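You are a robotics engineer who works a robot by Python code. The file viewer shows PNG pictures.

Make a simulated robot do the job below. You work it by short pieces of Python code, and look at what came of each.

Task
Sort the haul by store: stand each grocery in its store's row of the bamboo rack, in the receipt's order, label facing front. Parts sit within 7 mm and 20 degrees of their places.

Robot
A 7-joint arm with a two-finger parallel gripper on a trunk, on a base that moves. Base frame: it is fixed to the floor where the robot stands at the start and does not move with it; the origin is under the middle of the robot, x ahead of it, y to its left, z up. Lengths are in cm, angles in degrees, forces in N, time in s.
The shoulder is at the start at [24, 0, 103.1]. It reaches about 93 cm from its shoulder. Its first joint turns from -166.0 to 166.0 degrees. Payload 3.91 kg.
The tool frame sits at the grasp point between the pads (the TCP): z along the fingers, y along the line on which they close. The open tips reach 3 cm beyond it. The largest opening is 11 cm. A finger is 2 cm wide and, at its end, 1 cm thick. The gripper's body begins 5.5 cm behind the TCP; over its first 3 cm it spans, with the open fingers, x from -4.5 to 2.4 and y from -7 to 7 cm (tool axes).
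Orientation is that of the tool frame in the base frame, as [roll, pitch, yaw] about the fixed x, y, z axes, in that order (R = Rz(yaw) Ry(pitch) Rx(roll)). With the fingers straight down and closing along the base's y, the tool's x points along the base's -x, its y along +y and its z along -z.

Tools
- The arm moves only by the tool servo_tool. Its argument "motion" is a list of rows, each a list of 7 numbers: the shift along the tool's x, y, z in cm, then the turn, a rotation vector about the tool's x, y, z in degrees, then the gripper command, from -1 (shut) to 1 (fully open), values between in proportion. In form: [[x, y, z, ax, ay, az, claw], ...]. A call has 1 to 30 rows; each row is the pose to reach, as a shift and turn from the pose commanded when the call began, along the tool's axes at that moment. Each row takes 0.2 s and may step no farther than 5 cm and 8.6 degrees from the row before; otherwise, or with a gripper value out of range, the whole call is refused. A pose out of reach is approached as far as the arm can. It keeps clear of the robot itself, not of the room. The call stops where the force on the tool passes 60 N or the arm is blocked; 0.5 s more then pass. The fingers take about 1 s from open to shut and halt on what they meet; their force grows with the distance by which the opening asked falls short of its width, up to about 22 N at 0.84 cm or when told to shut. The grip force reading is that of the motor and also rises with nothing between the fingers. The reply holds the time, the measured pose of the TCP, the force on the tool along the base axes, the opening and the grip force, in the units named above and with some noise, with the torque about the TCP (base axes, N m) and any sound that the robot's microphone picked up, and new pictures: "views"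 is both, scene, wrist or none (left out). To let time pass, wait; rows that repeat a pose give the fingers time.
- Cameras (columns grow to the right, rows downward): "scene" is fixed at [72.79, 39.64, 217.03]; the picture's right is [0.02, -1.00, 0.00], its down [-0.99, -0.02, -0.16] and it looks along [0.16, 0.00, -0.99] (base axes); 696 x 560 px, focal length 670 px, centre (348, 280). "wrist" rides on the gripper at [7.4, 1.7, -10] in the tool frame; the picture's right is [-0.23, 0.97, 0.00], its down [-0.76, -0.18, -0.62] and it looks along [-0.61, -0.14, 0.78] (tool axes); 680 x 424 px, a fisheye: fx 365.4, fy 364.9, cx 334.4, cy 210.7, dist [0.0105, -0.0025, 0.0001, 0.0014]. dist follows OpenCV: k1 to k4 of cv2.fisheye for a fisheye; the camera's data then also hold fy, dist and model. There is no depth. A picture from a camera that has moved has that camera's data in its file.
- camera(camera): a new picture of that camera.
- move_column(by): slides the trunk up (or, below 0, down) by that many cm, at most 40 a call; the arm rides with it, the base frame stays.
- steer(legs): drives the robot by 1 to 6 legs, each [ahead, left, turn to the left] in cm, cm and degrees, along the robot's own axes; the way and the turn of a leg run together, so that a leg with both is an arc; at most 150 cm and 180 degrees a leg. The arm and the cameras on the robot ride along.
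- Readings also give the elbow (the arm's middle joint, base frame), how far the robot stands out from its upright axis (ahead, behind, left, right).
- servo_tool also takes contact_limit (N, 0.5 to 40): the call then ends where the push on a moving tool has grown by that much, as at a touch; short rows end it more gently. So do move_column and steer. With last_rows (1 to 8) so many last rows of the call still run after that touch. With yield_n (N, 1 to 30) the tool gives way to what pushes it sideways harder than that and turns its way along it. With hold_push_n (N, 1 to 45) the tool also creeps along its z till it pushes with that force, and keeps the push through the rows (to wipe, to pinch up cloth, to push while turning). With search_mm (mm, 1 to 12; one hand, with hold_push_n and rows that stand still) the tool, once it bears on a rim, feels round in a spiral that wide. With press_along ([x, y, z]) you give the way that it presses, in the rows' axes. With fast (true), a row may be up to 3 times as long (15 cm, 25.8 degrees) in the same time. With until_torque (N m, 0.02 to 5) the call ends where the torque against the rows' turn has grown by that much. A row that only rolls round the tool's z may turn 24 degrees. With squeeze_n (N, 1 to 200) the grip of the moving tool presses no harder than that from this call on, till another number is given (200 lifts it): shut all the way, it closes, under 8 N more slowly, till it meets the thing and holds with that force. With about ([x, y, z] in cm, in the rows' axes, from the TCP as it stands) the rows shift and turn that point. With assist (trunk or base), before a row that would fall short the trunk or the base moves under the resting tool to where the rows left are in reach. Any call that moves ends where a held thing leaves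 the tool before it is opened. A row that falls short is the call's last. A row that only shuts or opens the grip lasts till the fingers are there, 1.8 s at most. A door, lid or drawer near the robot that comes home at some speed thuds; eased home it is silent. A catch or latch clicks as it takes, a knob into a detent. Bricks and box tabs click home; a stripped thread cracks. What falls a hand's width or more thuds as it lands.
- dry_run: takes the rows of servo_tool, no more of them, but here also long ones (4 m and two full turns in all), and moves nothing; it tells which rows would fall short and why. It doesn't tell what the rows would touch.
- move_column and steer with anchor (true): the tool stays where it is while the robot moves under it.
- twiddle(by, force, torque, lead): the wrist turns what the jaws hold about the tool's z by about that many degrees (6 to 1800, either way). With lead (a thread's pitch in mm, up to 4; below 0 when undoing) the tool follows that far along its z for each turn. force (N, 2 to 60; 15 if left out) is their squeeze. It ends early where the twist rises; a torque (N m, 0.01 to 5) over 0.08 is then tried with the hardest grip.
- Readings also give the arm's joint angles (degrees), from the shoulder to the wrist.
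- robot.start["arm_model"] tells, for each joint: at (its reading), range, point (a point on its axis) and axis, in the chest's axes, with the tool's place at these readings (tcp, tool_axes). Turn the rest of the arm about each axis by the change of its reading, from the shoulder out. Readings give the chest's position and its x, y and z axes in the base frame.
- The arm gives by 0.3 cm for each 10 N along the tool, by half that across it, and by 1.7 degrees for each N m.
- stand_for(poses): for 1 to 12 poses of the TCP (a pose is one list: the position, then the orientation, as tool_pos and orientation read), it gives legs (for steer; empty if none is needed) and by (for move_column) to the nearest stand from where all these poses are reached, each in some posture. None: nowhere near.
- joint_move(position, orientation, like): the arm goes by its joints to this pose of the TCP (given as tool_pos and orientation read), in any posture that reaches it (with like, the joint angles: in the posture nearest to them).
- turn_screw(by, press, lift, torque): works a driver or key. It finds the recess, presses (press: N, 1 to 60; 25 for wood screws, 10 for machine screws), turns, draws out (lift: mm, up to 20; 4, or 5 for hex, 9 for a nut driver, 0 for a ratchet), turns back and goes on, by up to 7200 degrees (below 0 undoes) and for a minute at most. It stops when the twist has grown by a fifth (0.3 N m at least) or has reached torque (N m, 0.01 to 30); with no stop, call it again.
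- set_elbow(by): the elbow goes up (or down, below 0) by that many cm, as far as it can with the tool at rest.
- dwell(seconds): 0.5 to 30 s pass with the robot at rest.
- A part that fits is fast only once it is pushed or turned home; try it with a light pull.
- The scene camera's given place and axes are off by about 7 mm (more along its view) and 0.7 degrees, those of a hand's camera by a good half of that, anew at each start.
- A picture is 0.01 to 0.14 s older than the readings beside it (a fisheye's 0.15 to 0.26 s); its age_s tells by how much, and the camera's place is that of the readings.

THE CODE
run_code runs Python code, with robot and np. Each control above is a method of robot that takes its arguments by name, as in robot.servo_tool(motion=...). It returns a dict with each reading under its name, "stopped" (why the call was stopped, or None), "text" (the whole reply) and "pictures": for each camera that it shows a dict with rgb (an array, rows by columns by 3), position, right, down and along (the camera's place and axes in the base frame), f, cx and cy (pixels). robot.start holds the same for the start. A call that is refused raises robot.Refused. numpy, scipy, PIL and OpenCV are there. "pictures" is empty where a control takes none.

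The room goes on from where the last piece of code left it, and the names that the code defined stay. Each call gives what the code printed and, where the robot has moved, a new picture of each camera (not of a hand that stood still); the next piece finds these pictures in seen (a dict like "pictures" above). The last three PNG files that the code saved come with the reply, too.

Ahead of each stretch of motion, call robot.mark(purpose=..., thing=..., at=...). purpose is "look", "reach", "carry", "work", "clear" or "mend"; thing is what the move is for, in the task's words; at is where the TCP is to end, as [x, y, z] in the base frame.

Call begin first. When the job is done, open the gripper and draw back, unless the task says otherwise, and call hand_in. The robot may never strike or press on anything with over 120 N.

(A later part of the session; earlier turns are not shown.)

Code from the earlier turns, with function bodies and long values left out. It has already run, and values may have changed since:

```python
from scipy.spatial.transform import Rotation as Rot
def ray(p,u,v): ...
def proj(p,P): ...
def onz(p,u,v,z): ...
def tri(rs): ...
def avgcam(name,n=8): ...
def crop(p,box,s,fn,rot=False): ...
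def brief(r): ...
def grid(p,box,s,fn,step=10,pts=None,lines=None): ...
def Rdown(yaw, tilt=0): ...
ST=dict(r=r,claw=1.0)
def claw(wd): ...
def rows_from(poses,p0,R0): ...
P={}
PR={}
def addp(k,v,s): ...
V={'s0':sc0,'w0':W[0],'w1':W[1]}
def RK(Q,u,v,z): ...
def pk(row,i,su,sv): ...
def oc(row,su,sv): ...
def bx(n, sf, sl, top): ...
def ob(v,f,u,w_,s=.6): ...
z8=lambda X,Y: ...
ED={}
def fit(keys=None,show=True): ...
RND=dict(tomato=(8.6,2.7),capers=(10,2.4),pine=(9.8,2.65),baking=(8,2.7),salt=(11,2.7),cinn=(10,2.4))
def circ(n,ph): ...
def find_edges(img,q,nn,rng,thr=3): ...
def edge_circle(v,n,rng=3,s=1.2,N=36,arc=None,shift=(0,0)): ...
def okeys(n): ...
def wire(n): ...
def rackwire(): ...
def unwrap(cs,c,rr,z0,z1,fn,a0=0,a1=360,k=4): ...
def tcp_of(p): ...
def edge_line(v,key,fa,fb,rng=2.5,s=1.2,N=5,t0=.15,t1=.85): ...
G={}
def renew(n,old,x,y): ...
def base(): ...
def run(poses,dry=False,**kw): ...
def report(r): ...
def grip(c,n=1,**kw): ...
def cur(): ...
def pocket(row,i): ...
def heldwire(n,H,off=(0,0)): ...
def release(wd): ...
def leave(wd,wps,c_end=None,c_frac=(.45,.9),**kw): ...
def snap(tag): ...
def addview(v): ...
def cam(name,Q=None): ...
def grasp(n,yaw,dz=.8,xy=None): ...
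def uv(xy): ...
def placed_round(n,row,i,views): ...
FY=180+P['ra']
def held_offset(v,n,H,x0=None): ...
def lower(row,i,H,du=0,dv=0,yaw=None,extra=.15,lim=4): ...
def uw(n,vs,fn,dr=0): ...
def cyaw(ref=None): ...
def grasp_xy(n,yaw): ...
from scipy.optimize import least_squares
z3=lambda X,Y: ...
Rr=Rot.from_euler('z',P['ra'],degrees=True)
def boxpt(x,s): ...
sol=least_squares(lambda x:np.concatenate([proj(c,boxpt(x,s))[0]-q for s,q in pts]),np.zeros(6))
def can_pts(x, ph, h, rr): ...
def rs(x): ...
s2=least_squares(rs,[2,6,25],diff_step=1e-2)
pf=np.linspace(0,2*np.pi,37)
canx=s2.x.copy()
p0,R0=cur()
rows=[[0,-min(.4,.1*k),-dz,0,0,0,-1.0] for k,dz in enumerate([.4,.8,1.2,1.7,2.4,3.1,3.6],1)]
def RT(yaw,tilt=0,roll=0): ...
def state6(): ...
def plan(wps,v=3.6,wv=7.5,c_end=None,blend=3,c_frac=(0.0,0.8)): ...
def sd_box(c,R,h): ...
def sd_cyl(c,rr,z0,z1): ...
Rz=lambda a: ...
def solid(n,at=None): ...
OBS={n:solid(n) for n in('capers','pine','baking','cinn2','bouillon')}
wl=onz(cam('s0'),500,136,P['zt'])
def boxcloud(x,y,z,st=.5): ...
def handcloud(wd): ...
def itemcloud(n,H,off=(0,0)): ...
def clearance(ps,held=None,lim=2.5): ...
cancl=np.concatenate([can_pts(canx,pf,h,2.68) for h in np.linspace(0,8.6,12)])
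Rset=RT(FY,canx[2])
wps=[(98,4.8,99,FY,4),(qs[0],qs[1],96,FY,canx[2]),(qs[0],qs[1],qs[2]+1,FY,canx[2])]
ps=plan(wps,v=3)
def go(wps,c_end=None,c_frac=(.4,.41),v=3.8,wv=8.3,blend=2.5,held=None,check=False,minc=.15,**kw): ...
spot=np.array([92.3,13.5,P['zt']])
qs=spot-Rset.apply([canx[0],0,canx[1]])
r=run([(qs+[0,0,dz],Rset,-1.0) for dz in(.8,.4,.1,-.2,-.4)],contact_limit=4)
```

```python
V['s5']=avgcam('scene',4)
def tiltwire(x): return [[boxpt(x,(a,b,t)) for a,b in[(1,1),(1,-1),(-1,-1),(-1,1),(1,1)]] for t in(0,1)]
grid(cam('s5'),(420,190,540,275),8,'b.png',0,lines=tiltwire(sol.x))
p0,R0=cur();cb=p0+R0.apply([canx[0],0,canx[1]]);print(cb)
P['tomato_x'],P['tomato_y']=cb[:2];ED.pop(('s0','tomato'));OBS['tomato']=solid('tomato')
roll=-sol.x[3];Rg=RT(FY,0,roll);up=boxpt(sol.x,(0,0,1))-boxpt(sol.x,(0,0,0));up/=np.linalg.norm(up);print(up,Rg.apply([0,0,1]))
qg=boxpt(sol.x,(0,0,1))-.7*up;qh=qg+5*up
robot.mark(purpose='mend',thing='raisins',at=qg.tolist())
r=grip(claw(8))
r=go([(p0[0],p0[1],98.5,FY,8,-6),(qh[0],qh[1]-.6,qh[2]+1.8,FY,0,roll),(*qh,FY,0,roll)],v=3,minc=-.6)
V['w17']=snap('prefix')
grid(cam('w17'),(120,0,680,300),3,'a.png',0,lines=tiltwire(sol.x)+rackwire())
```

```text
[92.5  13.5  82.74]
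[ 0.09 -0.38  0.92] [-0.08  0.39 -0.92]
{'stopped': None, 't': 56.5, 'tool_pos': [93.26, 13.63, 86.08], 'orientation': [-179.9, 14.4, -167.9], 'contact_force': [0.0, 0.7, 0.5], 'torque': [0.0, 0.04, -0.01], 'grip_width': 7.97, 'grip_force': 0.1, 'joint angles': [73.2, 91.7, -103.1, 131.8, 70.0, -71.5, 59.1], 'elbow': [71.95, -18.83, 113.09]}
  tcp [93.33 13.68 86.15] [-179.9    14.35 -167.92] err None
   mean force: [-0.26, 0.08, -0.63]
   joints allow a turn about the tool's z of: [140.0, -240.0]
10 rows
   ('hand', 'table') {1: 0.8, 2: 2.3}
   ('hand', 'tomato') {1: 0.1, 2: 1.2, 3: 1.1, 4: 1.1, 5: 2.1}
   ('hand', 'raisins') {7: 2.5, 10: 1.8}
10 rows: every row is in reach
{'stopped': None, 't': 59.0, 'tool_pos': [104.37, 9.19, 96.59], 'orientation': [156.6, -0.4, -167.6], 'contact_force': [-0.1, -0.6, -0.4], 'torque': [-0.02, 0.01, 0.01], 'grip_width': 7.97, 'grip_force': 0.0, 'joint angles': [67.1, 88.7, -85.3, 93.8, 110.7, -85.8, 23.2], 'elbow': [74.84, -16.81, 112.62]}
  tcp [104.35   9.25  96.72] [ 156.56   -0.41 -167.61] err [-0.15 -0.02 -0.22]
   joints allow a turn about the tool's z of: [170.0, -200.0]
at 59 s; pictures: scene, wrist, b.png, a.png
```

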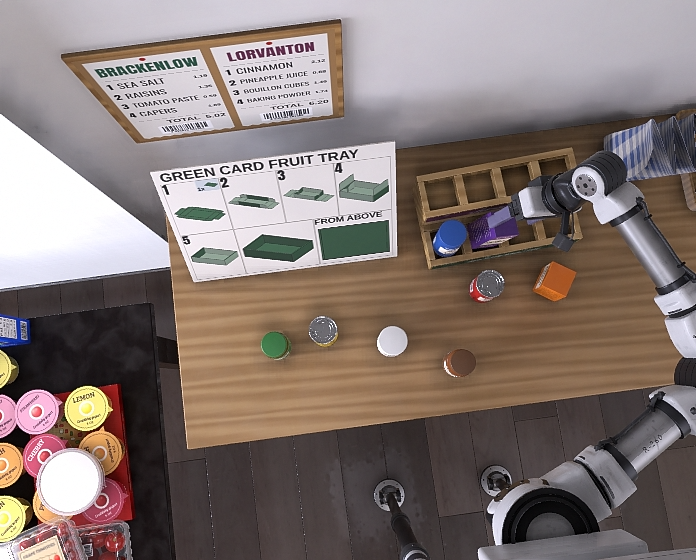

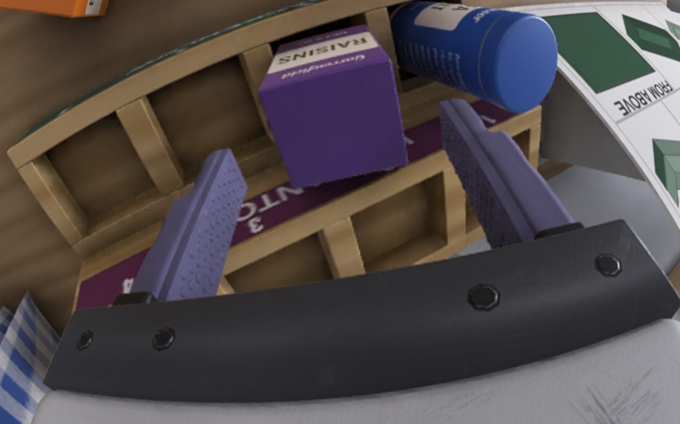

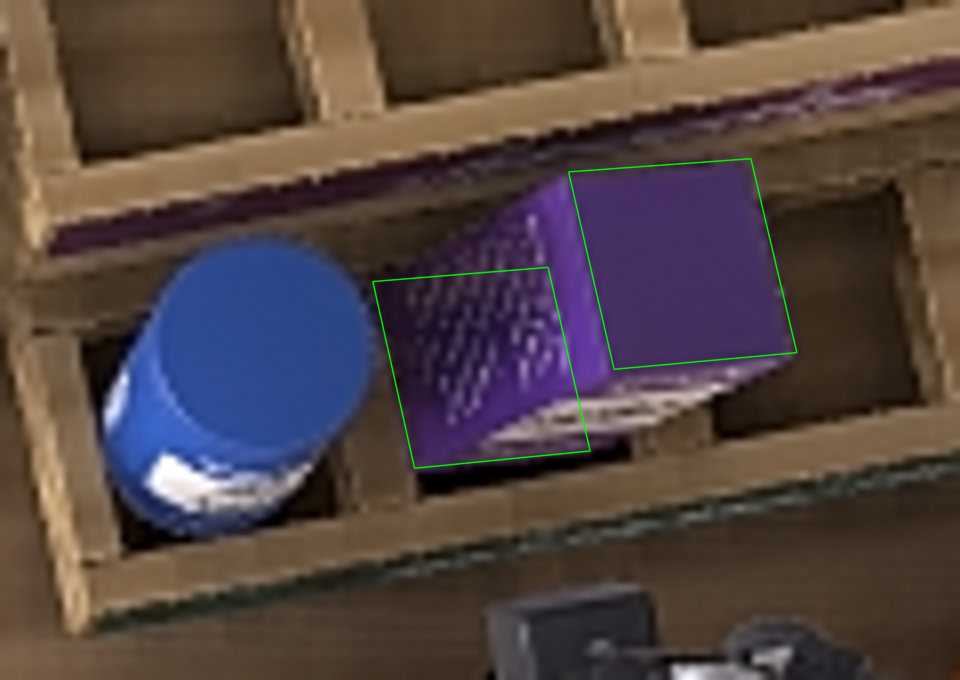

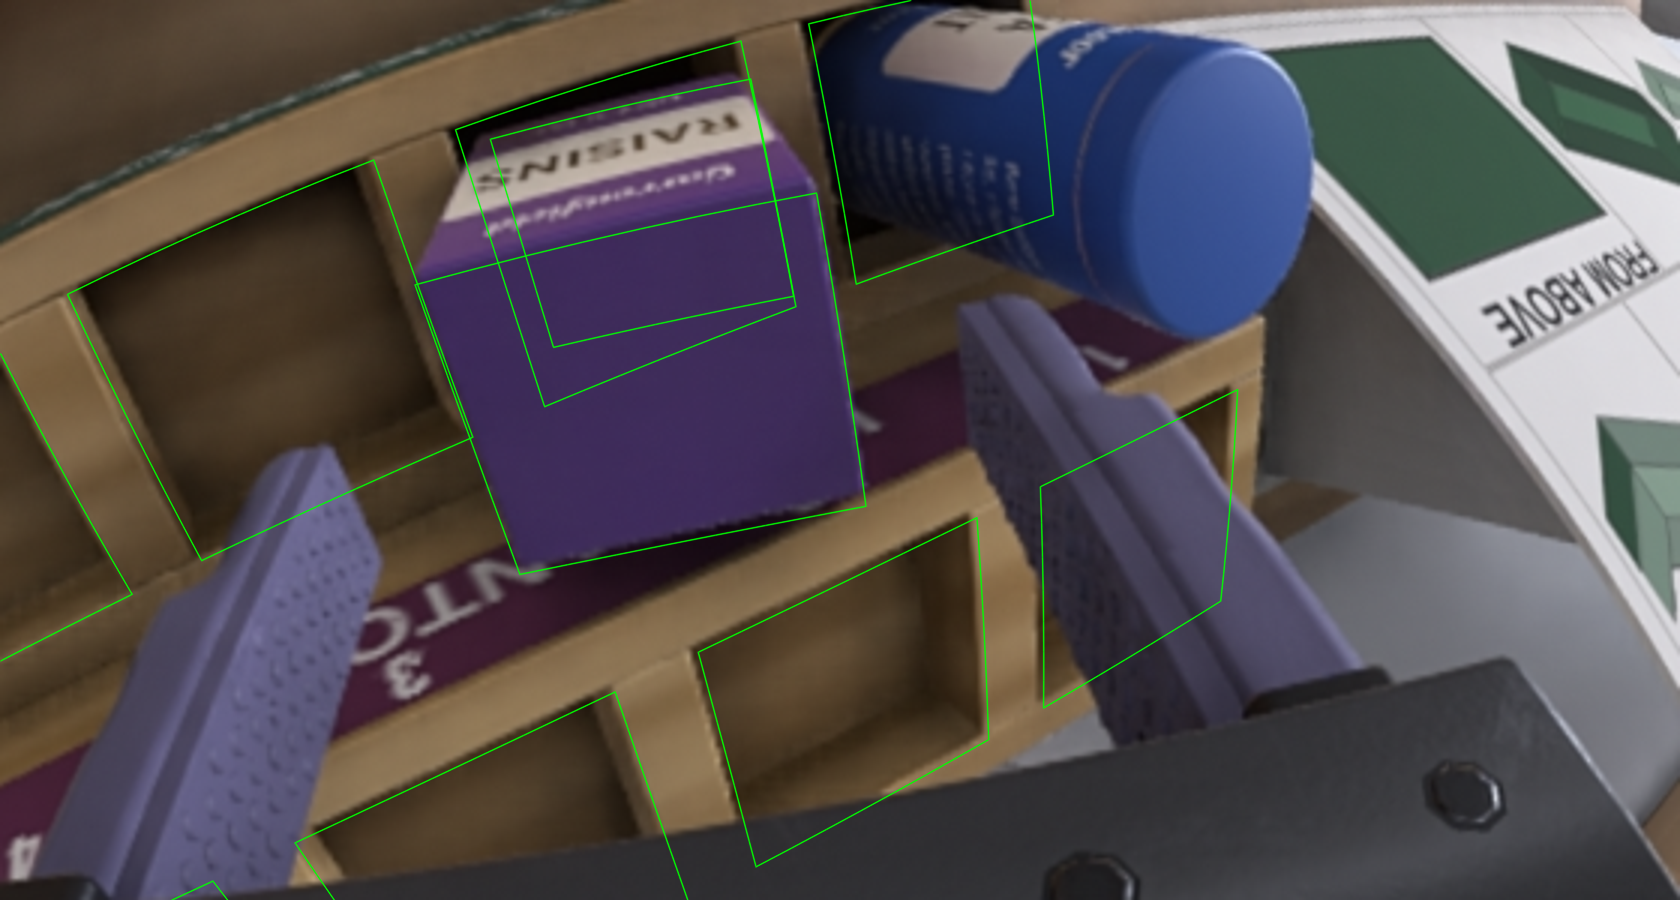

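```python
r=go([(*qg,FY,0,roll)],v=2.5)
assert np.abs(cur()[0]-qg).max()<.4 and not r['stopped']
r=grip(-1.0,squeeze_n=7);assert 5<r['grip_width']<5.7
del OBS['raisins']
p0,R0=cur();H=float((p0-boxpt(sol.x,(0,0,0)))@up);print('H',H)
V['w18']=snap('fixgrip');off=held_offset('w18','raisins',H,0)
pc=pocket(0,2);q=RK(P,.5*P['pitch']-.1,off[0],0)
r=go([(p0[0],p0[1],p0[2]+3.3,FY,0,roll+2),(q[0],q[1],pc[2]+H+1.3,FY,0,0)],v=1.5,wv=5,blend=1,held=itemcloud('raisins',H,off),minc=-1,squeeze_n=12)
V['w19']=snap('overrais2');off=held_offset('w19','raisins',H,off[0])
grid(cam('w19'),(120,0,560,300),3,'a.png',0,lines=heldwire('raisins',H,off)+rackwire())
```

```text
4 rows
   ('hand', 'raisins') {1: 1.3, 2: 1.3, 3: 1.3, 4: 1.3}
   ('hand', 'salt') {2: 2.5, 3: 1.8, 4: 1.5}
   ('hand', 'rackF') {3: 2.2, 4: 1.5}
4 rows: every row is in reach
{'stopped': None, 't': 60.2, 'tool_pos': [103.93, 11.06, 92.1], 'orientation': [156.8, 0.1, -167.6], 'contact_force': [-0.2, 0.3, -0.4], 'torque': [-0.01, 0.0, 0.03], 'grip_width': 7.97, 'grip_force': 0.1, 'joint angles': [66.7, 85.9, -89.2, 96.2, 107.0, -81.2, 24.5], 'elbow': [75.08, -16.23, 110.27]}
  tcp [103.95  11.12  92.14] [ 156.75    0.07 -167.63] err [-0.1  -0.07 -0.21]
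   joints allow a turn about the tool's z of: [170.0, -200.0]
{'stopped': None, 't': 62.5, 'tool_pos': [103.88, 11.08, 92.19], 'orientation': [156.9, 0.1, -167.6], 'contact_force': [0.3, -1.0, -0.9], 'torque': [-0.07, 0.0, 0.01], 'grip_width': 5.41, 'grip_force': 5.9, 'joint angles': [66.7, 86.0, -89.1, 96.3, 107.0, -81.3, 24.6], 'elbow': [75.33, -16.2, 110.58]}
  tcp [103.92  11.12  92.2 ] [ 156.91    0.06 -167.59] err [-0.12 -0.08 -0.15]
   mean force: [-0.08, -0.15, 0.04]
   joints allow a turn about the tool's z of: [170.0, -200.0]
H 7.828292039153828
rms 0.62 held_x=-0.12(0.05) held_y=0.05(0.02) held_h=-83.36(0.06) held_a=-0.09(0.42) held_d=4.89(0.04) held_w=5.40(0.04)
8 rows
   ('hand', 'rackF') {1: 2.0}
   ('held', 'salt') {1: 2.1, 2: 2.1, 3: 2.2, 4: 2.2, 5: 2.2, 6: 2.2, 7: 2.3, 8: 2.3}
   ('held', 'rackF') {1: -1.9, 2: -1.2, 3: -0.1, 4: 0.9, 5: 1.1, 6: 1.1, 7: 1.2, 8: 1.3}
   ('held', 'rackB') {1: 1.5, 2: 1.5, 3: 1.5, 4: 1.6, 5: 1.6, 6: 1.7, 7: 1.8, 8: 1.8}
   ('held', 'table') {1: 1.6, 2: 2.3}
   ('hand', 'salt') {4: 2.2, 5: 1.8, 6: 1.4, 7: 1.1, 8: 0.8}
8 rows: every row is in reach
{'stopped': None, 't': 64.6, 'tool_pos': [103.2, 13.65, 95.18], 'orientation': [-180.0, 0.0, -167.9], 'contact_force': [0.1, -0.2, -2.1], 'torque': [-0.01, -0.02, 0.03], 'grip_width': 5.39, 'grip_force': 10.4, 'joint angles': [59.1, 98.0, -92.6, 103.5, 97.2, -85.7, 40.7], 'elbow': [78.62, -13.05, 118.06]}
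  tcp [103.18  13.61  95.14] [-179.95   -0.01 -167.91] err [ 0.09  0.02 -0.02]
   joints allow a turn about the tool's z of: [140.0, -210.0]
rms 0.62 held_x=-0.15(0.05) held_y=0.03(0.02) held_h=-83.30(0.06) held_a=0.11(0.42) held_d=4.87(0.04) held_w=5.39(0.04)
at 65 s; pictures: scene, wrist, a.png
```

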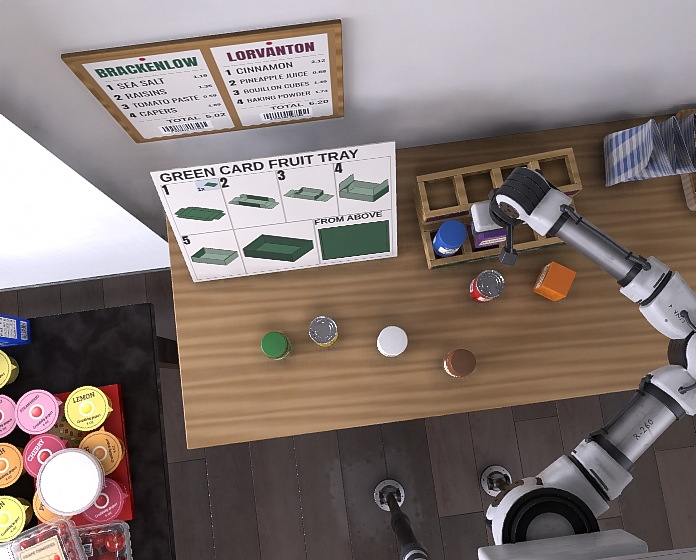

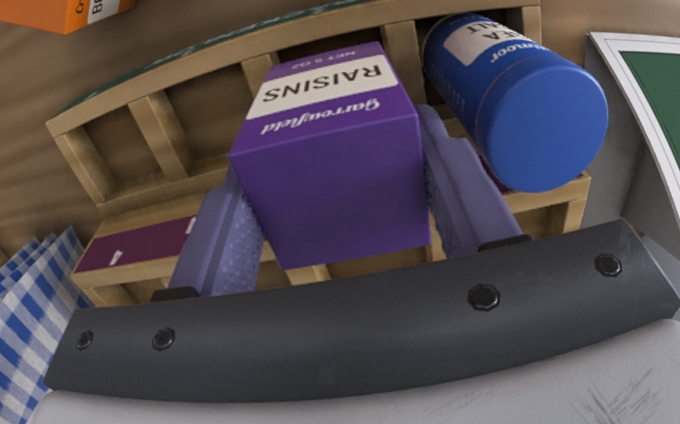

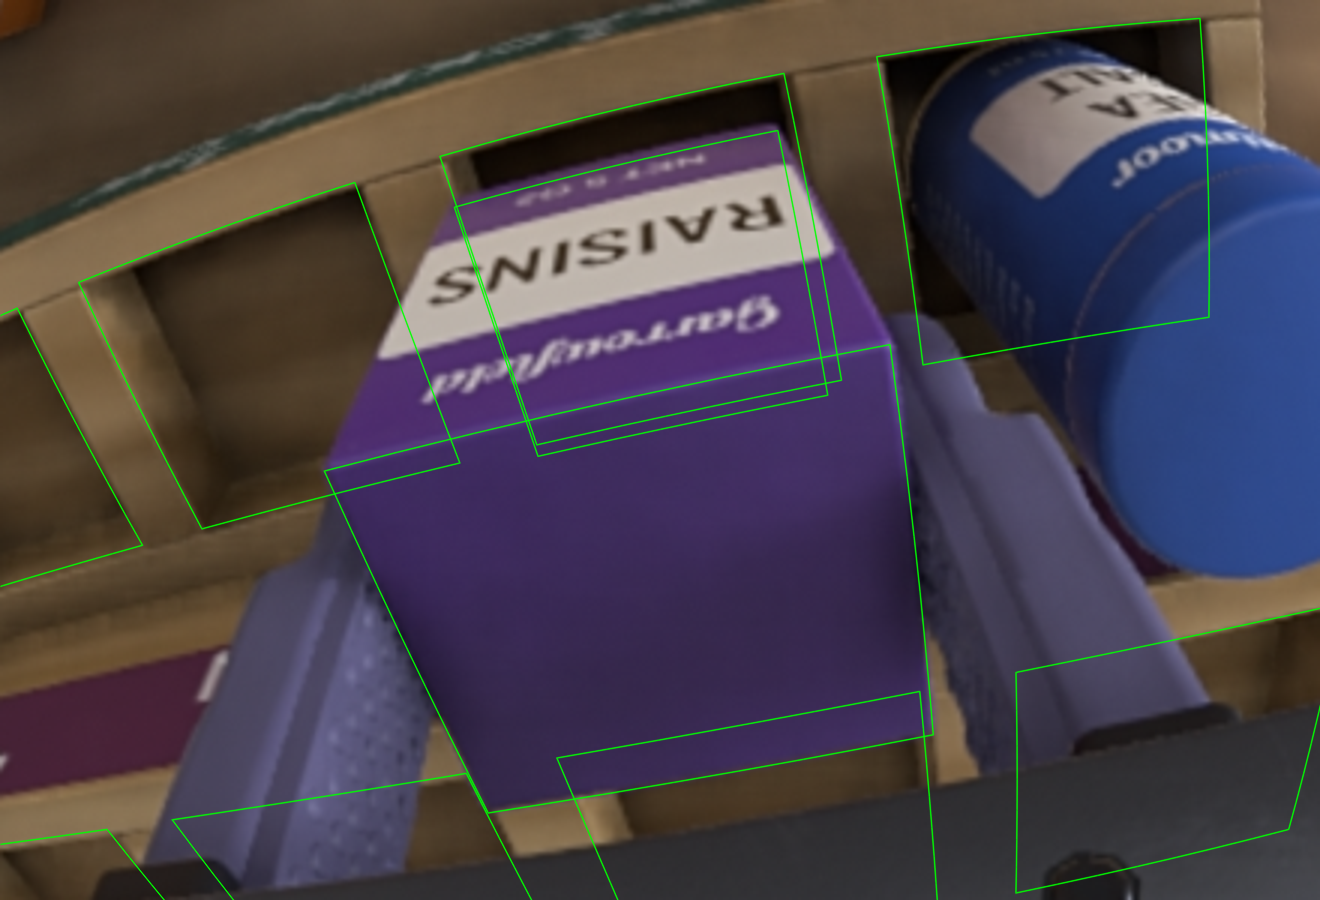

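```python
V['s6']=avgcam('scene',4)
for k in 'xy':PR['tomato_'+k]=(P['tomato_'+k],2)
PR['tomato_r']=(2.62,.1);PR['tomato_h']=(8.6,.02)
for it in range(2): edge_circle('s6','tomato',2,1.0);fit(okeys('tomato'),show=it==1)
P['tomato_r']=2.68;del ED[('s6','tomato')];OBS['tomato']=solid('tomato')
r=lower(0,2,H,du=-.08,dv=-.12)
assert ST['gap']<.3
p0,_=cur();tg=grasp_xy('tomato',FY)
robot.mark(purpose='clear',thing='raisins',at=[p0[0],p0[1],99])
r=grip(claw(5.95));OBS['raisins']=solid('raisins',(0,2))
robot.mark(purpose='reach',thing='tomato paste',at=[tg[0],tg[1],90.3])
r=go([(p0[0],p0[1],99.8,FY),(tg[0],tg[1],99,FY),(tg[0],tg[1],95.5,FY)],c_end=claw(8),c_frac=(.45,.46),v=3.2)
V['w20']=snap('pretom2')
grid(cam('w20'),(120,0,560,300),3,'a.png',0,lines=wire('tomato')+rackwire())
```

```text
rms 0.61 tomato_x=92.62(0.05) tomato_y=13.44(0.05) tomato_r=2.63(0.03) tomato_h=8.60(0.02)
{'stopped': None, 't': 66.6, 'tool_pos': [103.0, 13.51, 91.81], 'orientation': [179.9, 0.0, -167.9], 'contact_force': [-0.7, -0.7, 0.8], 'torque': [0.04, 0.05, 0.05], 'grip_width': 5.39, 'grip_force': 10.0, 'joint angles': [58.9, 96.2, -95.8, 103.9, 94.7, -82.9, 41.2], 'elbow': [78.83, -13.26, 116.38]}
  tcp [103.02  13.53  91.88] [ 179.93    0.03 -167.95] err [-0.06 -0.07  0.17]
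   joints allow a turn about the tool's z of: [140.0, -210.0]
  above floor by 0.02 tcp uv [-0.14 -0.2 ]
{'stopped': None, 't': 67.6, 'tool_pos': [103.12, 13.45, 91.77], 'orientation': [179.9, 0.0, -167.9], 'contact_force': [0.1, 0.4, 0.1], 'torque': [0.01, 0.02, -0.03], 'grip_width': 5.97, 'grip_force': 0.0, 'joint angles': [58.9, 96.1, -95.9, 103.9, 94.6, -82.9, 41.2], 'elbow': [78.64, -13.06, 116.49]}
  tcp [103.09  13.46  91.76] [ 179.86   -0.03 -167.89] err [ 0.   -0.15  0.06]
   mean force: [-0.27, -0.3, 0.81]
   joints allow a turn about the tool's z of: [140.0, -210.0]
8 rows
   ('hand', 'salt') {1: 0.5, 2: 0.5, 3: 0.8, 4: 1.5, 5: 2.2}
   ('hand', 'raisins') {1: 0.1, 2: 0.1, 3: 0.7}
   ('hand', 'tomato') {8: 1.9}
8 rows: every row is in reach
Traceback (most recent call last):
  File "code38", line 13, in <module>
    r=go([(p0[0],p0[1],99.8,FY),(tg[0],tg[1],99,FY),(tg[0],tg[1],95.5,FY)],c_end=claw(8),c_frac=(.45,.46),v=3.2)
  File "code35", line 8, in go
    if bad: raise RuntimeError('too near: %s'%bad)
            ^^^^^^^^^^^^^^^^^^^^^^^^^^^^^^^^^^^^^^
RuntimeError: too near: {('hand', 'raisins'): {1: 0.1, 2: 0.1, 3: 0.7}}
at 68 s; pictures: scene, wrist
```

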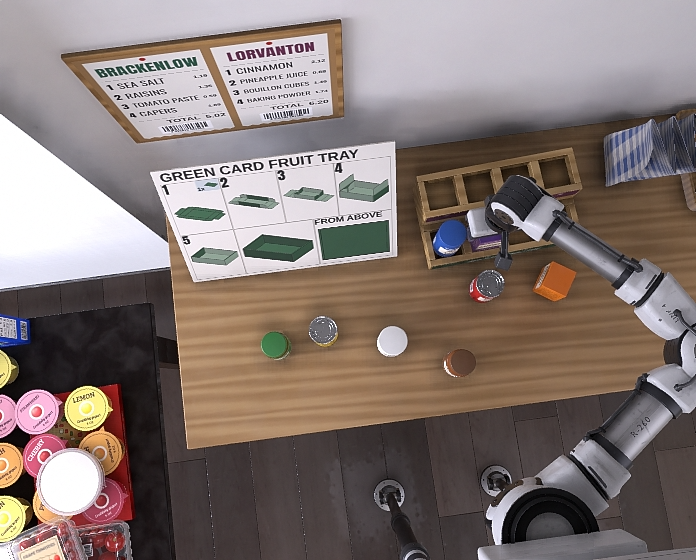

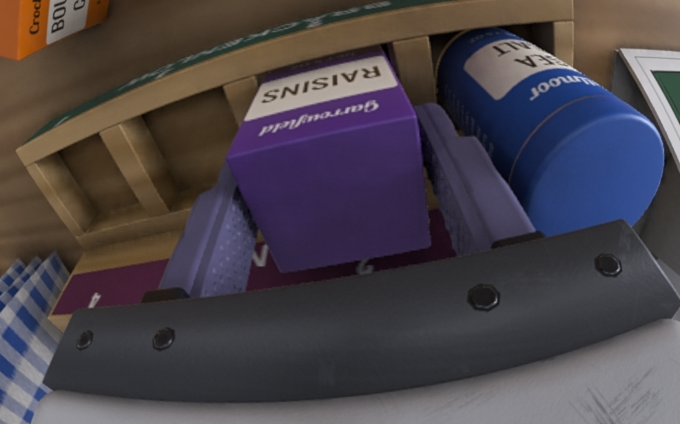

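```python
r=go([(p0[0],p0[1],100.3,FY),(tg[0],tg[1],99,FY),(tg[0],tg[1],95.5,FY)],c_end=claw(8),c_frac=(.55,.56),v=3.2,minc=0)
V['w20']=snap('pretom2')
grid(cam('w20'),(120,0,560,300),3,'a.png',0,lines=wire('tomato')+rackwire())
```

```text
9 rows
   ('hand', 'salt') {1: 0.5, 2: 0.5, 3: 0.8, 4: 1.3, 5: 2.5}
   ('hand', 'raisins') {1: 0.1, 2: 0.1, 3: 0.2}
   ('hand', 'tomato') {9: 1.9}
9 rows: every row is in reach
{'stopped': None, 't': 69.8, 'tool_pos': [92.54, 13.45, 95.39], 'orientation': [179.9, 0.1, -167.9], 'contact_force': [0.0, -0.1, -1.0], 'torque': [0.01, -0.03, 0.0], 'grip_width': 8.0, 'grip_force': 0.0, 'joint angles': [69.8, 100.3, -90.3, 125.0, 98.2, -83.8, 51.5], 'elbow': [73.5, -17.12, 119.21]}
  tcp [92.52 13.5  95.38] [ 179.93    0.13 -167.99] err [-0.02  0.07 -0.12]
   joints allow a turn about the tool's z of: [120.0, -220.0]
at 70 s; pictures: scene, wrist, a.png
```

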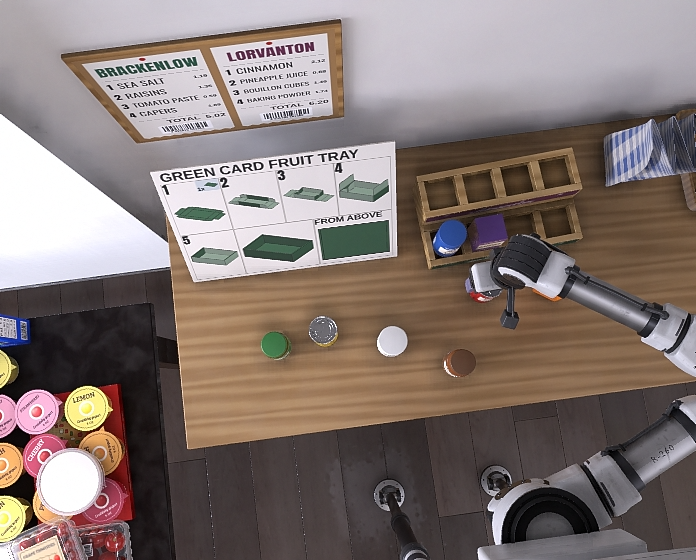

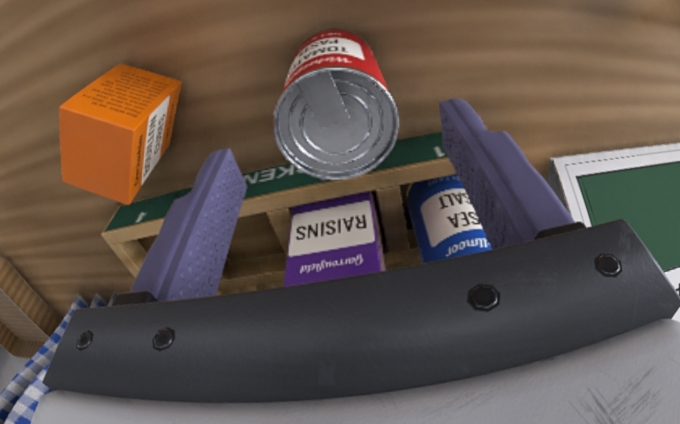

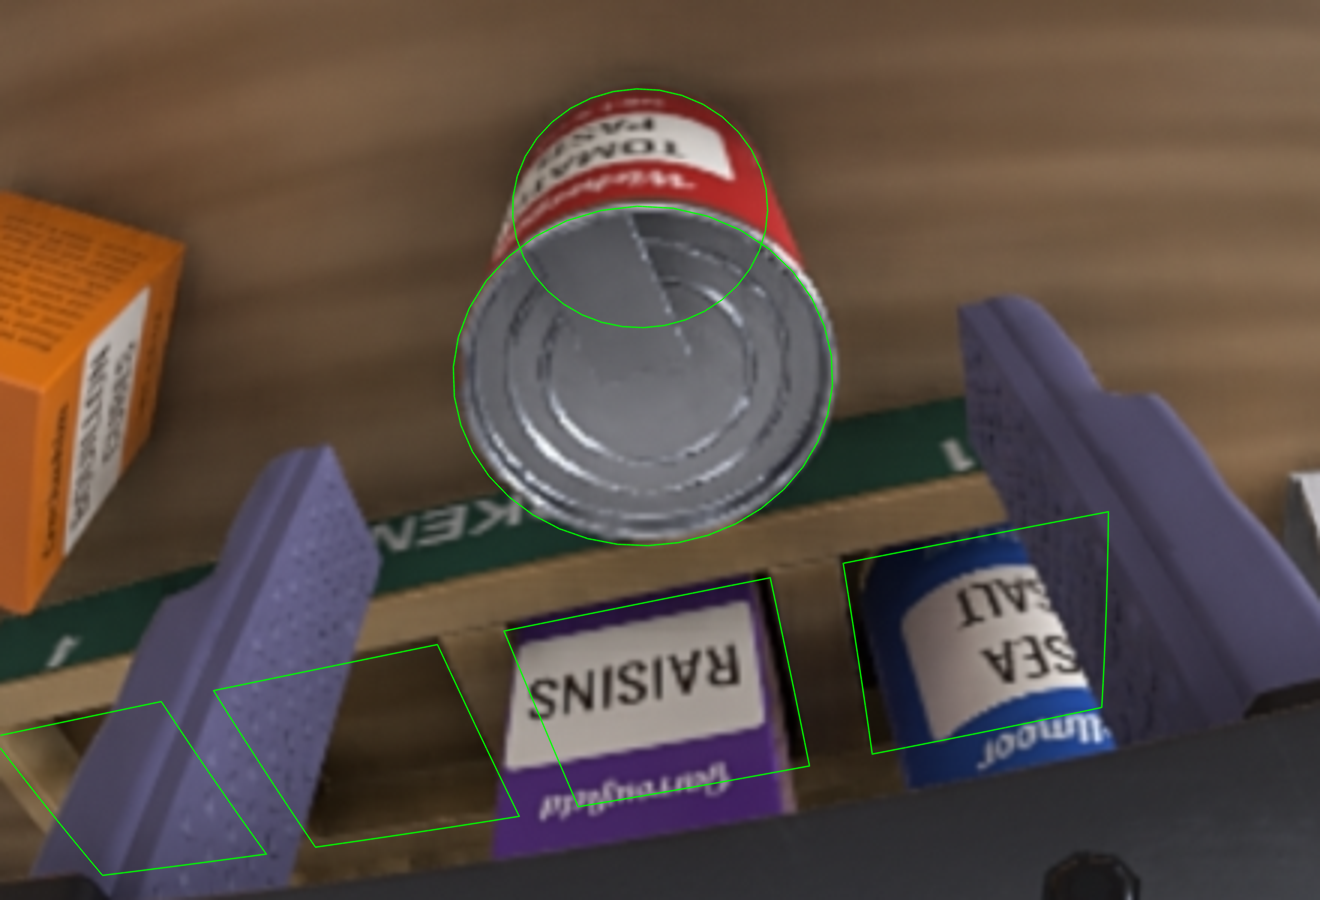

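```python
P['tomato_y']+=.08
uw('tomato',['w20','s6'],'b.png',-.07)
def placed_box(n,row,i,v,edges=range(4)):
    m=n+'P';pc=pocket(row,i)
    for k,val,s in(('x',pc[0],1),('y',pc[1],1),('a',FY,5),('d',P[n+'_d'],.03),('w',P[n+'_w'],.03),('h',P[n+'_h']+pc[2]-2-P['zt'],.02)):addp(m+'_'+k,val,s)
    E=[((-1,-1,1),(-1,1,1)),((1,1,1),(-1,1,1)),((1,-1,1),(-1,-1,1)),((1,-1,1),(1,1,1))]
    for it in range(2):
        for k in edges: edge_line(v,f'P{k}',bx(m,*E[k][0]),bx(m,*E[k][1]),1.75)
        fit(okeys(m),show=False)
    o=uv([P[m+'_x'],P[m+'_y']])-uv(pc);print(n,'offset (left,back)',o,'turn',round(P[m+'_a']-FY,1))
    for k in edges: ED.pop((v,f'P{k}'),None)
    for k in okeys(m): del P[k]
V['s7']=avgcam('scene',4);placed_box('raisins',0,2,'s7',(0,1,2));placed_round('salt',0,1,[('s7',[(-130,80)])])
```

```text
raisins offset (left,back) [-0.1  -0.11] turn 1.0
salt offset (left,back) [ 0.03 -0.02]
at 70 s; pictures: b.png
```

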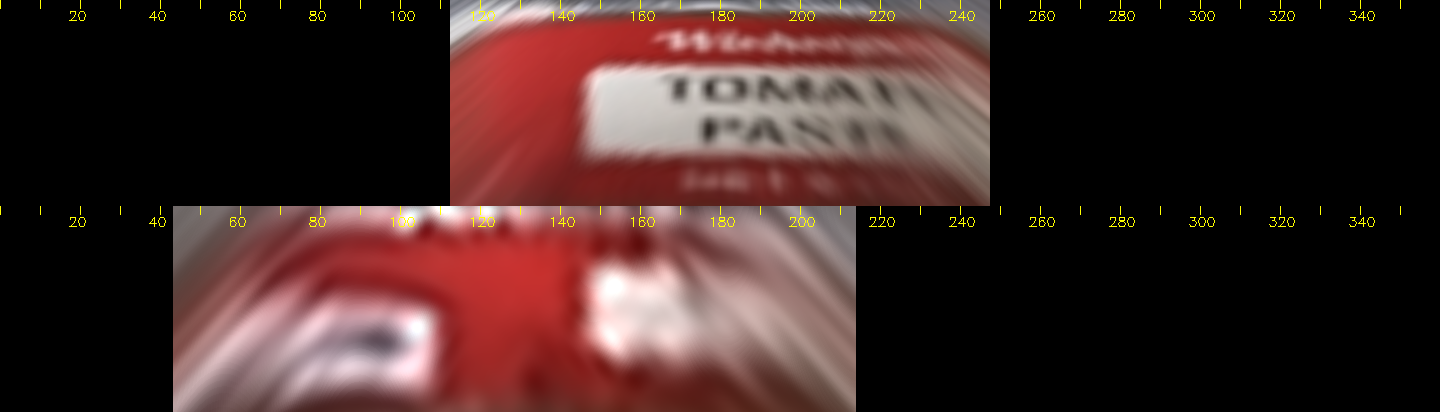

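```python
def pick(n,yaw,dz=.8):
    r=grasp(n,yaw,dz=dz,xy=grasp_xy(n,yaw));ST['yaw']=yaw
    wd=2*P[n+'_r'] if n in RND else P[n+'_w']
    assert abs(r['grip_width']-wd)<.45,'grip'
    del OBS[n];H=G[n][0][2]-P['zt'];V['g']=snap('grip'+n);off=held_offset('g',n,H,-.1);return H,off
def over(n,H,off):
    V['o']=snap('over'+n);off=held_offset('o',n,H,off[0])
    grid(cam('o'),(120,0,560,300),3,'a.png',0,lines=heldwire(n,H,off)+rackwire());return off
H,off=pick('tomato',201.5)
pc=pocket(0,3);p0,_=cur();u=-.5*P['pitch']-.05;q=RK(P,u,off[0],0);f=RK(P,u,-8.5,0)
robot.mark(purpose='carry',thing='tomato paste',at=[q[0],q[1],pc[2]-2+H])
r=go([(p0[0],p0[1],99,199),(f[0],f[1],100,FY),(q[0],q[1],98,FY),(q[0],q[1],pc[2]+H+.9,FY)],v=3,held=itemcloud('tomato',H,off),minc=.6,squeeze_n=12)
off=over('tomato',H,off)
```

```text
{'stopped': None, 't': 71.0, 'tool_pos': [92.52, 13.64, 90.17], 'orientation': [-180.0, -0.1, -158.4], 'contact_force': [0.8, 0.5, -0.2], 'torque': [-0.01, 0.02, -0.01], 'grip_width': 8.0, 'grip_force': 0.1, 'joint angles': [68.6, 96.4, -97.0, 124.9, 91.4, -80.6, 43.0], 'elbow': [74.21, -16.99, 116.64]}
  tcp [92.53 13.68 90.26] [ 179.97   -0.1  -158.4 ] err [-0.01  0.19 -0.  ]
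   joints allow a turn about the tool's z of: [130.0, -210.0]
{'stopped': None, 't': 73.6, 'tool_pos': [92.63, 13.52, 90.29], 'orientation': [-180.0, -0.1, -158.4], 'contact_force': [0.3, 0.7, -0.1], 'torque': [-0.02, 0.0, 0.03], 'grip_width': 5.21, 'grip_force': 6.5, 'joint angles': [68.6, 96.5, -96.9, 124.9, 91.4, -80.7, 43.0], 'elbow': [74.21, -16.99, 116.64]}
  tcp [92.61 13.53 90.32] [ 179.99   -0.14 -158.44] err [0.07 0.04 0.06]
   mean force: [-0.12, 0.12, 0.11]
   joints allow a turn about the tool's z of: [130.0, -210.0]
rms 0.63 held_x=-0.09(0.07) held_y=0.01(0.03) held_h=-83.18(0.09) held_r=2.66(0.03)
12 rows
   ('held', 'table') {1: 0.3, 2: 1.6}
   ('held', 'bouillon') {7: 2.4, 8: 2.4}
   ('held', 'raisins') {9: 2.4, 10: 2.3, 11: 2.3, 12: 2.3}
   ('hand', 'raisins') {10: 2.4, 11: 1.0, 12: 1.0}
   ('held', 'rackB') {10: 2.3, 11: 1.6, 12: 1.6}
   ('held', 'rackF') {11: 2.0, 12: 0.9}
12 rows: every row is in reach
{'stopped': None, 't': 76.4, 'tool_pos': [104.78, 6.23, 94.82], 'orientation': [-179.9, 0.0, -167.6], 'contact_force': [-0.5, 0.1, -1.4], 'torque': [-0.03, -0.01, -0.03], 'grip_width': 5.21, 'grip_force': 11.0, 'joint angles': [65.1, 97.2, -92.6, 99.3, 96.6, -86.3, 30.3], 'elbow': [75.98, -15.51, 117.33]}
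  tcp [104.76   6.26  94.86] [-179.89   -0.02 -167.65] err [0.05 0.05 0.08]
   joints allow a turn about the tool's z of: [150.0, -200.0]
rms 0.63 held_x=-0.09(0.06) held_y=0.04(0.03) held_h=-83.20(0.09) held_r=2.68(0.03)
at 76 s; pictures: scene, wrist, a.png
```

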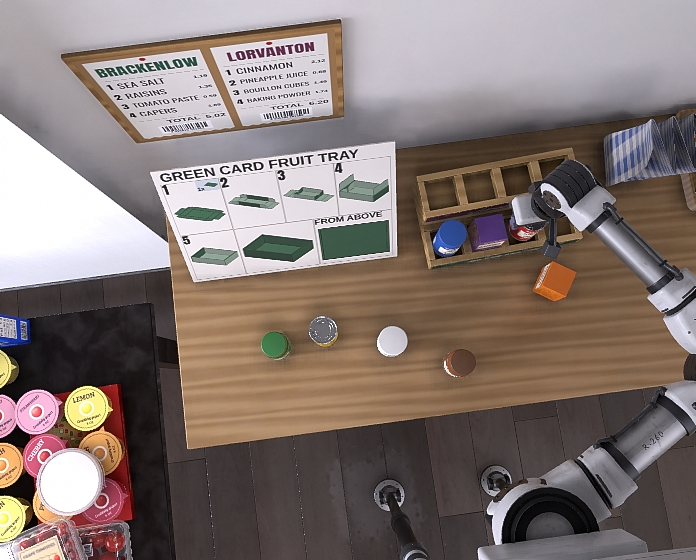

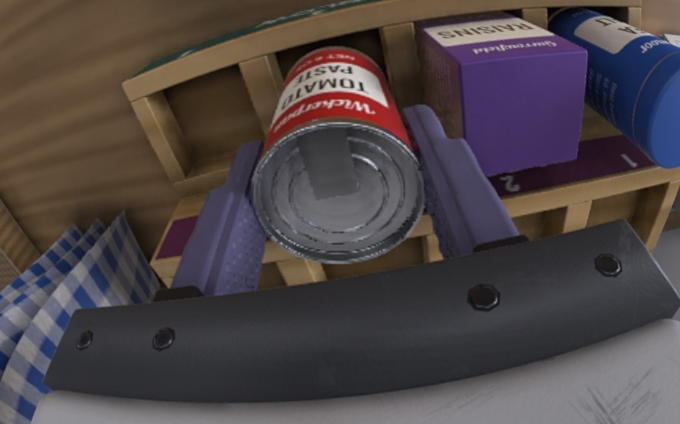

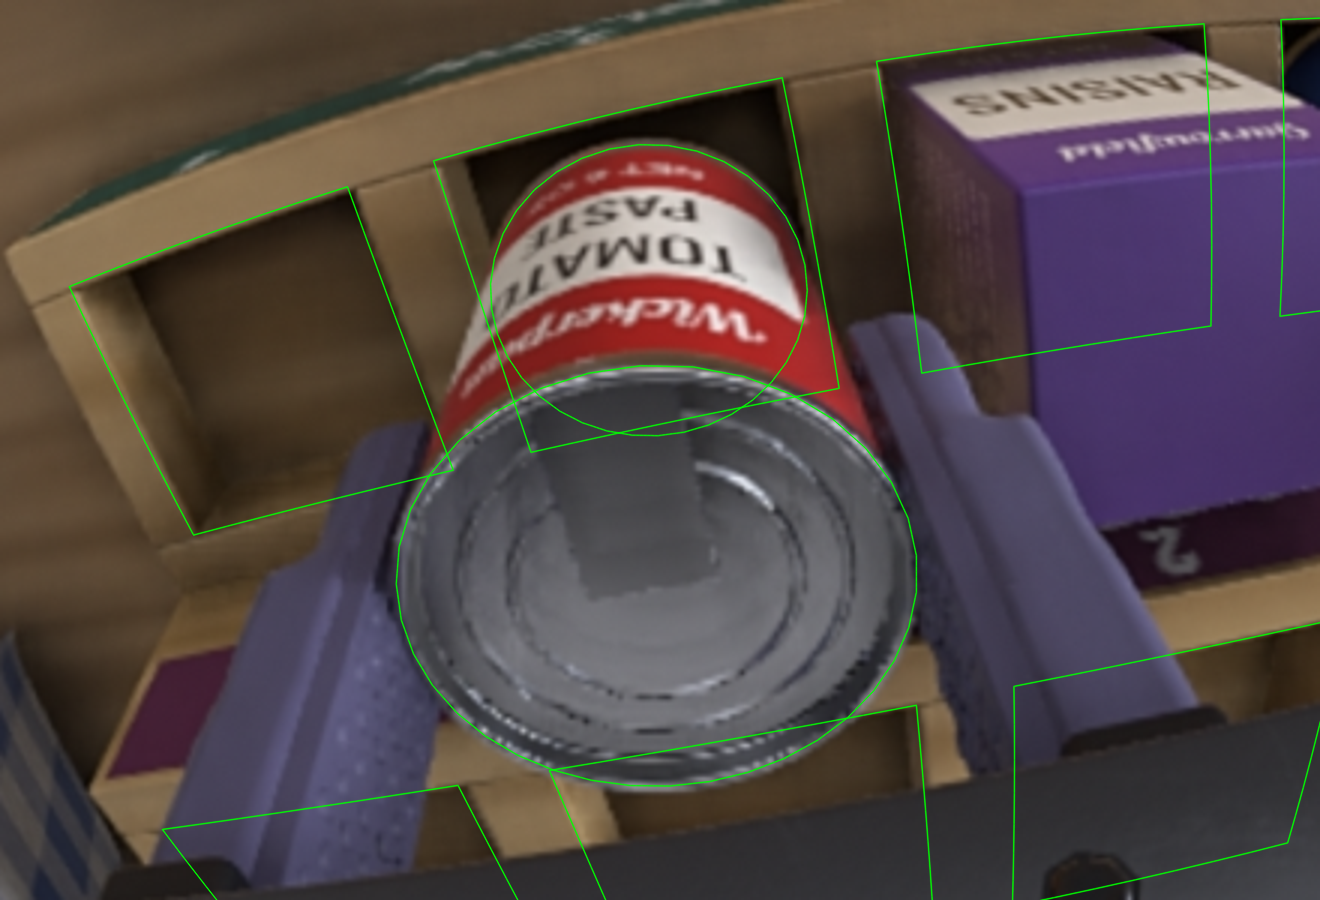

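```python
def fit_top(n,obs,h0):
    """fit lid circle to scene edges plus hand-picked rim pixels"""
    v,f,q,nn,s=ED[('s0',n)];ph=np.linspace(0,2*np.pi,2000)
    def rs(x):
        Q=dict(P);Q.update({n+'_'+k:a for k,a in zip('xyrh',x)});o=[((proj(cam('s0'),f(Q))-q)*nn).sum(1)/2]
        for vv,pts in obs:
            c=cam(vv)
            o.append([(np.hypot(*(onz(c,*p,P['zt']+x[3])[:2]-x[:2]))-x[2])/.05 for p in pts])
        return np.concatenate(o)
    s_=least_squares(rs,[P[n+'_x'],P[n+'_y'],P[n+'_r'],h0]);print(n,s_.x,np.abs(s_.fun).max())
    for k,a in zip('xyrh',s_.x):P[n+'_'+k]=a
fit_top('capers',[('w12',[(586,2),(578,24),(560,41),(540,46),(520,41),(503,26),(494,3)])],8.3)
OBS['capers']=solid('capers')
r=lower(0,3,H,du=-.08,dv=-.08)
assert ST['gap']<.3
p0,_=cur();ya=193;tg=grasp_xy('capers',ya);zt_=P['zt']+P['capers_h']
robot.mark(purpose='clear',thing='tomato paste',at=[p0[0],p0[1],99])
r=grip(claw(5.9));OBS['tomato']=solid('tomato',(0,3))
robot.mark(purpose='reach',thing='capers',at=[tg[0],tg[1],zt_-.8])
r=go([(p0[0],p0[1],101.5,FY),(tg[0],tg[1],100,ya),(tg[0],tg[1],zt_+4.6,ya)],c_end=claw(8),minc=0)
V['w21']=snap('precap')
grid(cam('w21'),(120,0,560,300),3,'a.png',0,lines=wire('capers'));uw('capers',['w21','w13'],'b.png',.1)
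```

```text
capers [79.8  54.19  2.41  8.59] 1.6656201301803009
{'stopped': None, 't': 78.1, 'tool_pos': [104.64, 6.09, 91.95], 'orientation': [-179.9, 0.0, -167.6], 'contact_force': [-0.2, 0.0, -1.2], 'torque': [0.03, 0.06, 0.01], 'grip_width': 5.21, 'grip_force': 10.5, 'joint angles': [64.9, 95.5, -95.4, 99.6, 94.5, -83.8, 30.6], 'elbow': [75.82, -15.75, 116.17]}
  tcp [104.61   6.14  91.94] [-179.91    0.01 -167.64] err [-0.12 -0.04  0.2 ]
   joints allow a turn about the tool's z of: [140.0, -200.0]
  above floor by 0.05 tcp uv [-0.09 -0.2 ]
{'stopped': None, 't': 78.9, 'tool_pos': [104.61, 6.27, 91.73], 'orientation': [180.0, 0.0, -167.6], 'contact_force': [-0.4, -0.4, 1.4], 'torque': [0.02, 0.01, 0.02], 'grip_width': 5.91, 'grip_force': 0.1, 'joint angles': [64.9, 95.4, -95.5, 99.6, 94.4, -83.7, 30.6], 'elbow': [75.99, -15.51, 115.99]}
  tcp [104.65   6.27  91.84] [ 179.96   -0.06 -167.62] err [-0.08  0.09  0.11]
   mean force: [-0.09, -0.22, 0.45]
   joints allow a turn about the tool's z of: [140.0, -200.0]
20 rows
   ('hand', 'raisins') {1: 0.3, 2: 0.6, 3: 1.5}
   ('hand', 'tomato') {1: 0.2, 2: 0.2, 3: 1.5}
   ('hand', 'pine') {20: 1.6}
   ('hand', 'capers') {20: 2.2}
20 rows: every row is in reach
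{'stopped': None, 't': 83.5, 'tool_pos': [79.79, 54.16, 95.69], 'orientation': [-179.9, 0.1, -167.2], 'contact_force': [-0.1, 0.1, 0.5], 'torque': [-0.02, 0.01, 0.03], 'grip_width': 8.04, 'grip_force': 0.1, 'joint angles': [2.9, 103.8, -96.4, 103.9, 101.9, -80.8, 95.3], 'elbow': [87.39, 19.38, 120.91]}
  tcp [79.84 54.26 95.65] [-179.93    0.12 -167.17] err [ 0.12  0.08 -0.  ]
   joints allow a turn about the tool's z of: [80.0, -260.0]
at 83 s; pictures: scene, wrist, a.png, b.png
```

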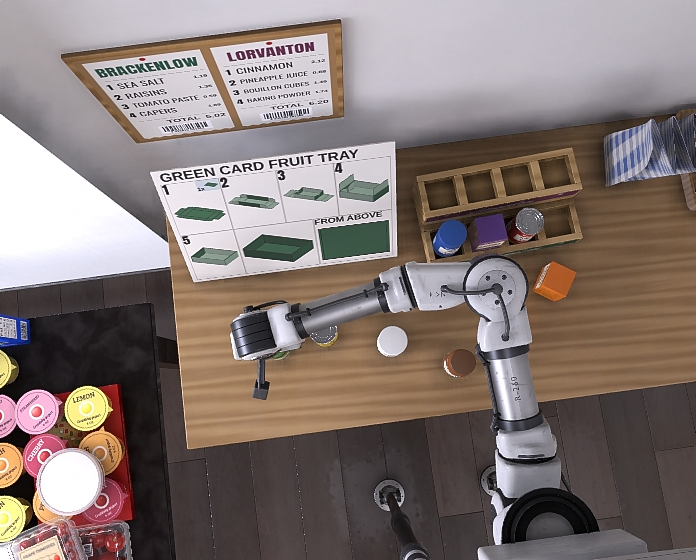

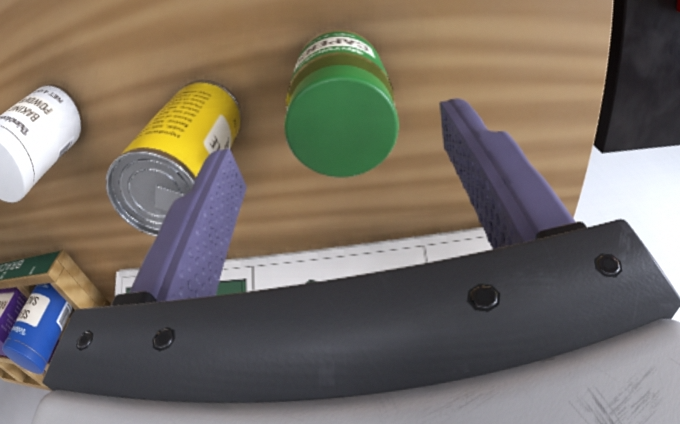

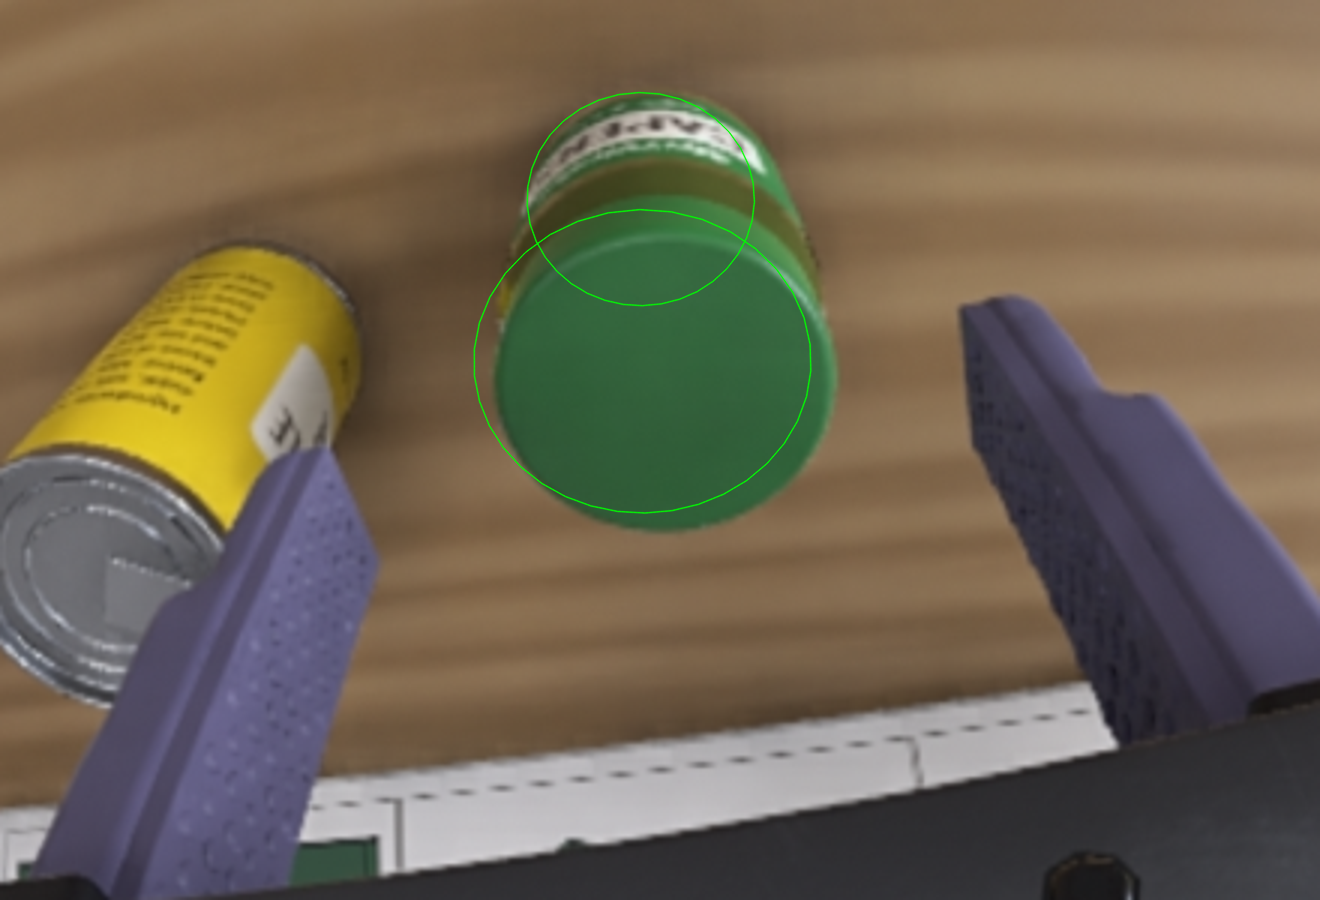

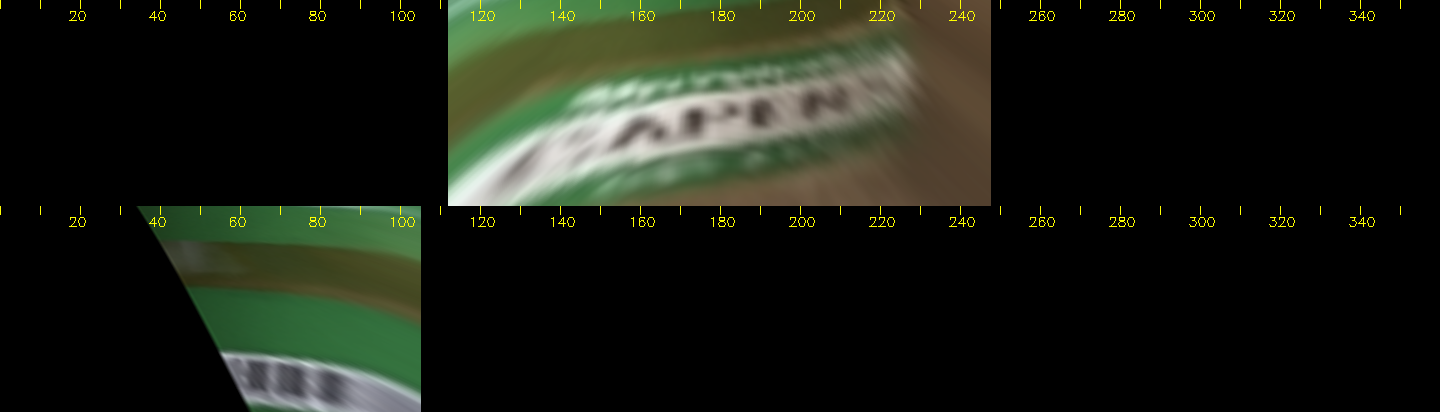

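```python
def local_top(n,v,pts,h):
    c=cam(v);e=[onz(c,*q,P['zt']+h) for q in pts]
    s_=least_squares(lambda x:[np.hypot(*(q[:2]-x[:2]))-x[2] for q in e],[P[n+'_x'],P[n+'_y'],2.5]);return s_.x
pts=[z3(*q) for q in[(495,380),(837,380),(665,533),(660,233),(545,490),(785,490)]]
for h in(8.3,8.6,8.9,9.2):
    x=local_top('capers','w21',pts,h);c=cam('w21')
    side=[]
    for q in[(783,178),(525,205),(812,250),(505,270)]:
        o,d=ray(c,*z3(*q));nn=np.cross(d,[0,0,1]);nn/=np.linalg.norm(nn);side.append(round(abs((o[:2]-x[:2])@nn[:2]),2))
    print(h,x,'foot r',np.hypot(*(onz(c,*z3(655,90),P['zt'])[:2]-x[:2])).round(2),side)
x=local_top('capers','w21',pts,8.8)
for k,a in zip('xyrh',list(x)+[8.8]):P['capers_'+k]=a
uw('capers',['w21'],'b.png',.18);crop(V['w21'],(270,20,415,190),7,'a.png');uw('baking',['w21','w10','s0'],'c.png',-.1)
```

```text
8.3 [80.29 54.54  2.5 ] foot r 2.95 [np.float64(2.84), np.float64(2.8), np.float64(2.78), np.float64(2.78)]
8.6 [80.14 54.53  2.45] foot r 2.8 [np.float64(2.78), np.float64(2.74), np.float64(2.72), np.float64(2.72)]
8.9 [80.   54.53  2.39] foot r 2.66 [np.float64(2.72), np.float64(2.68), np.float64(2.66), np.float64(2.67)]
9.2 [79.85 54.52  2.34] foot r 2.51 [np.float64(2.66), np.float64(2.63), np.float64(2.6), np.float64(2.61)]
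at 83 s; pictures: b.png, a.png, c.png
```

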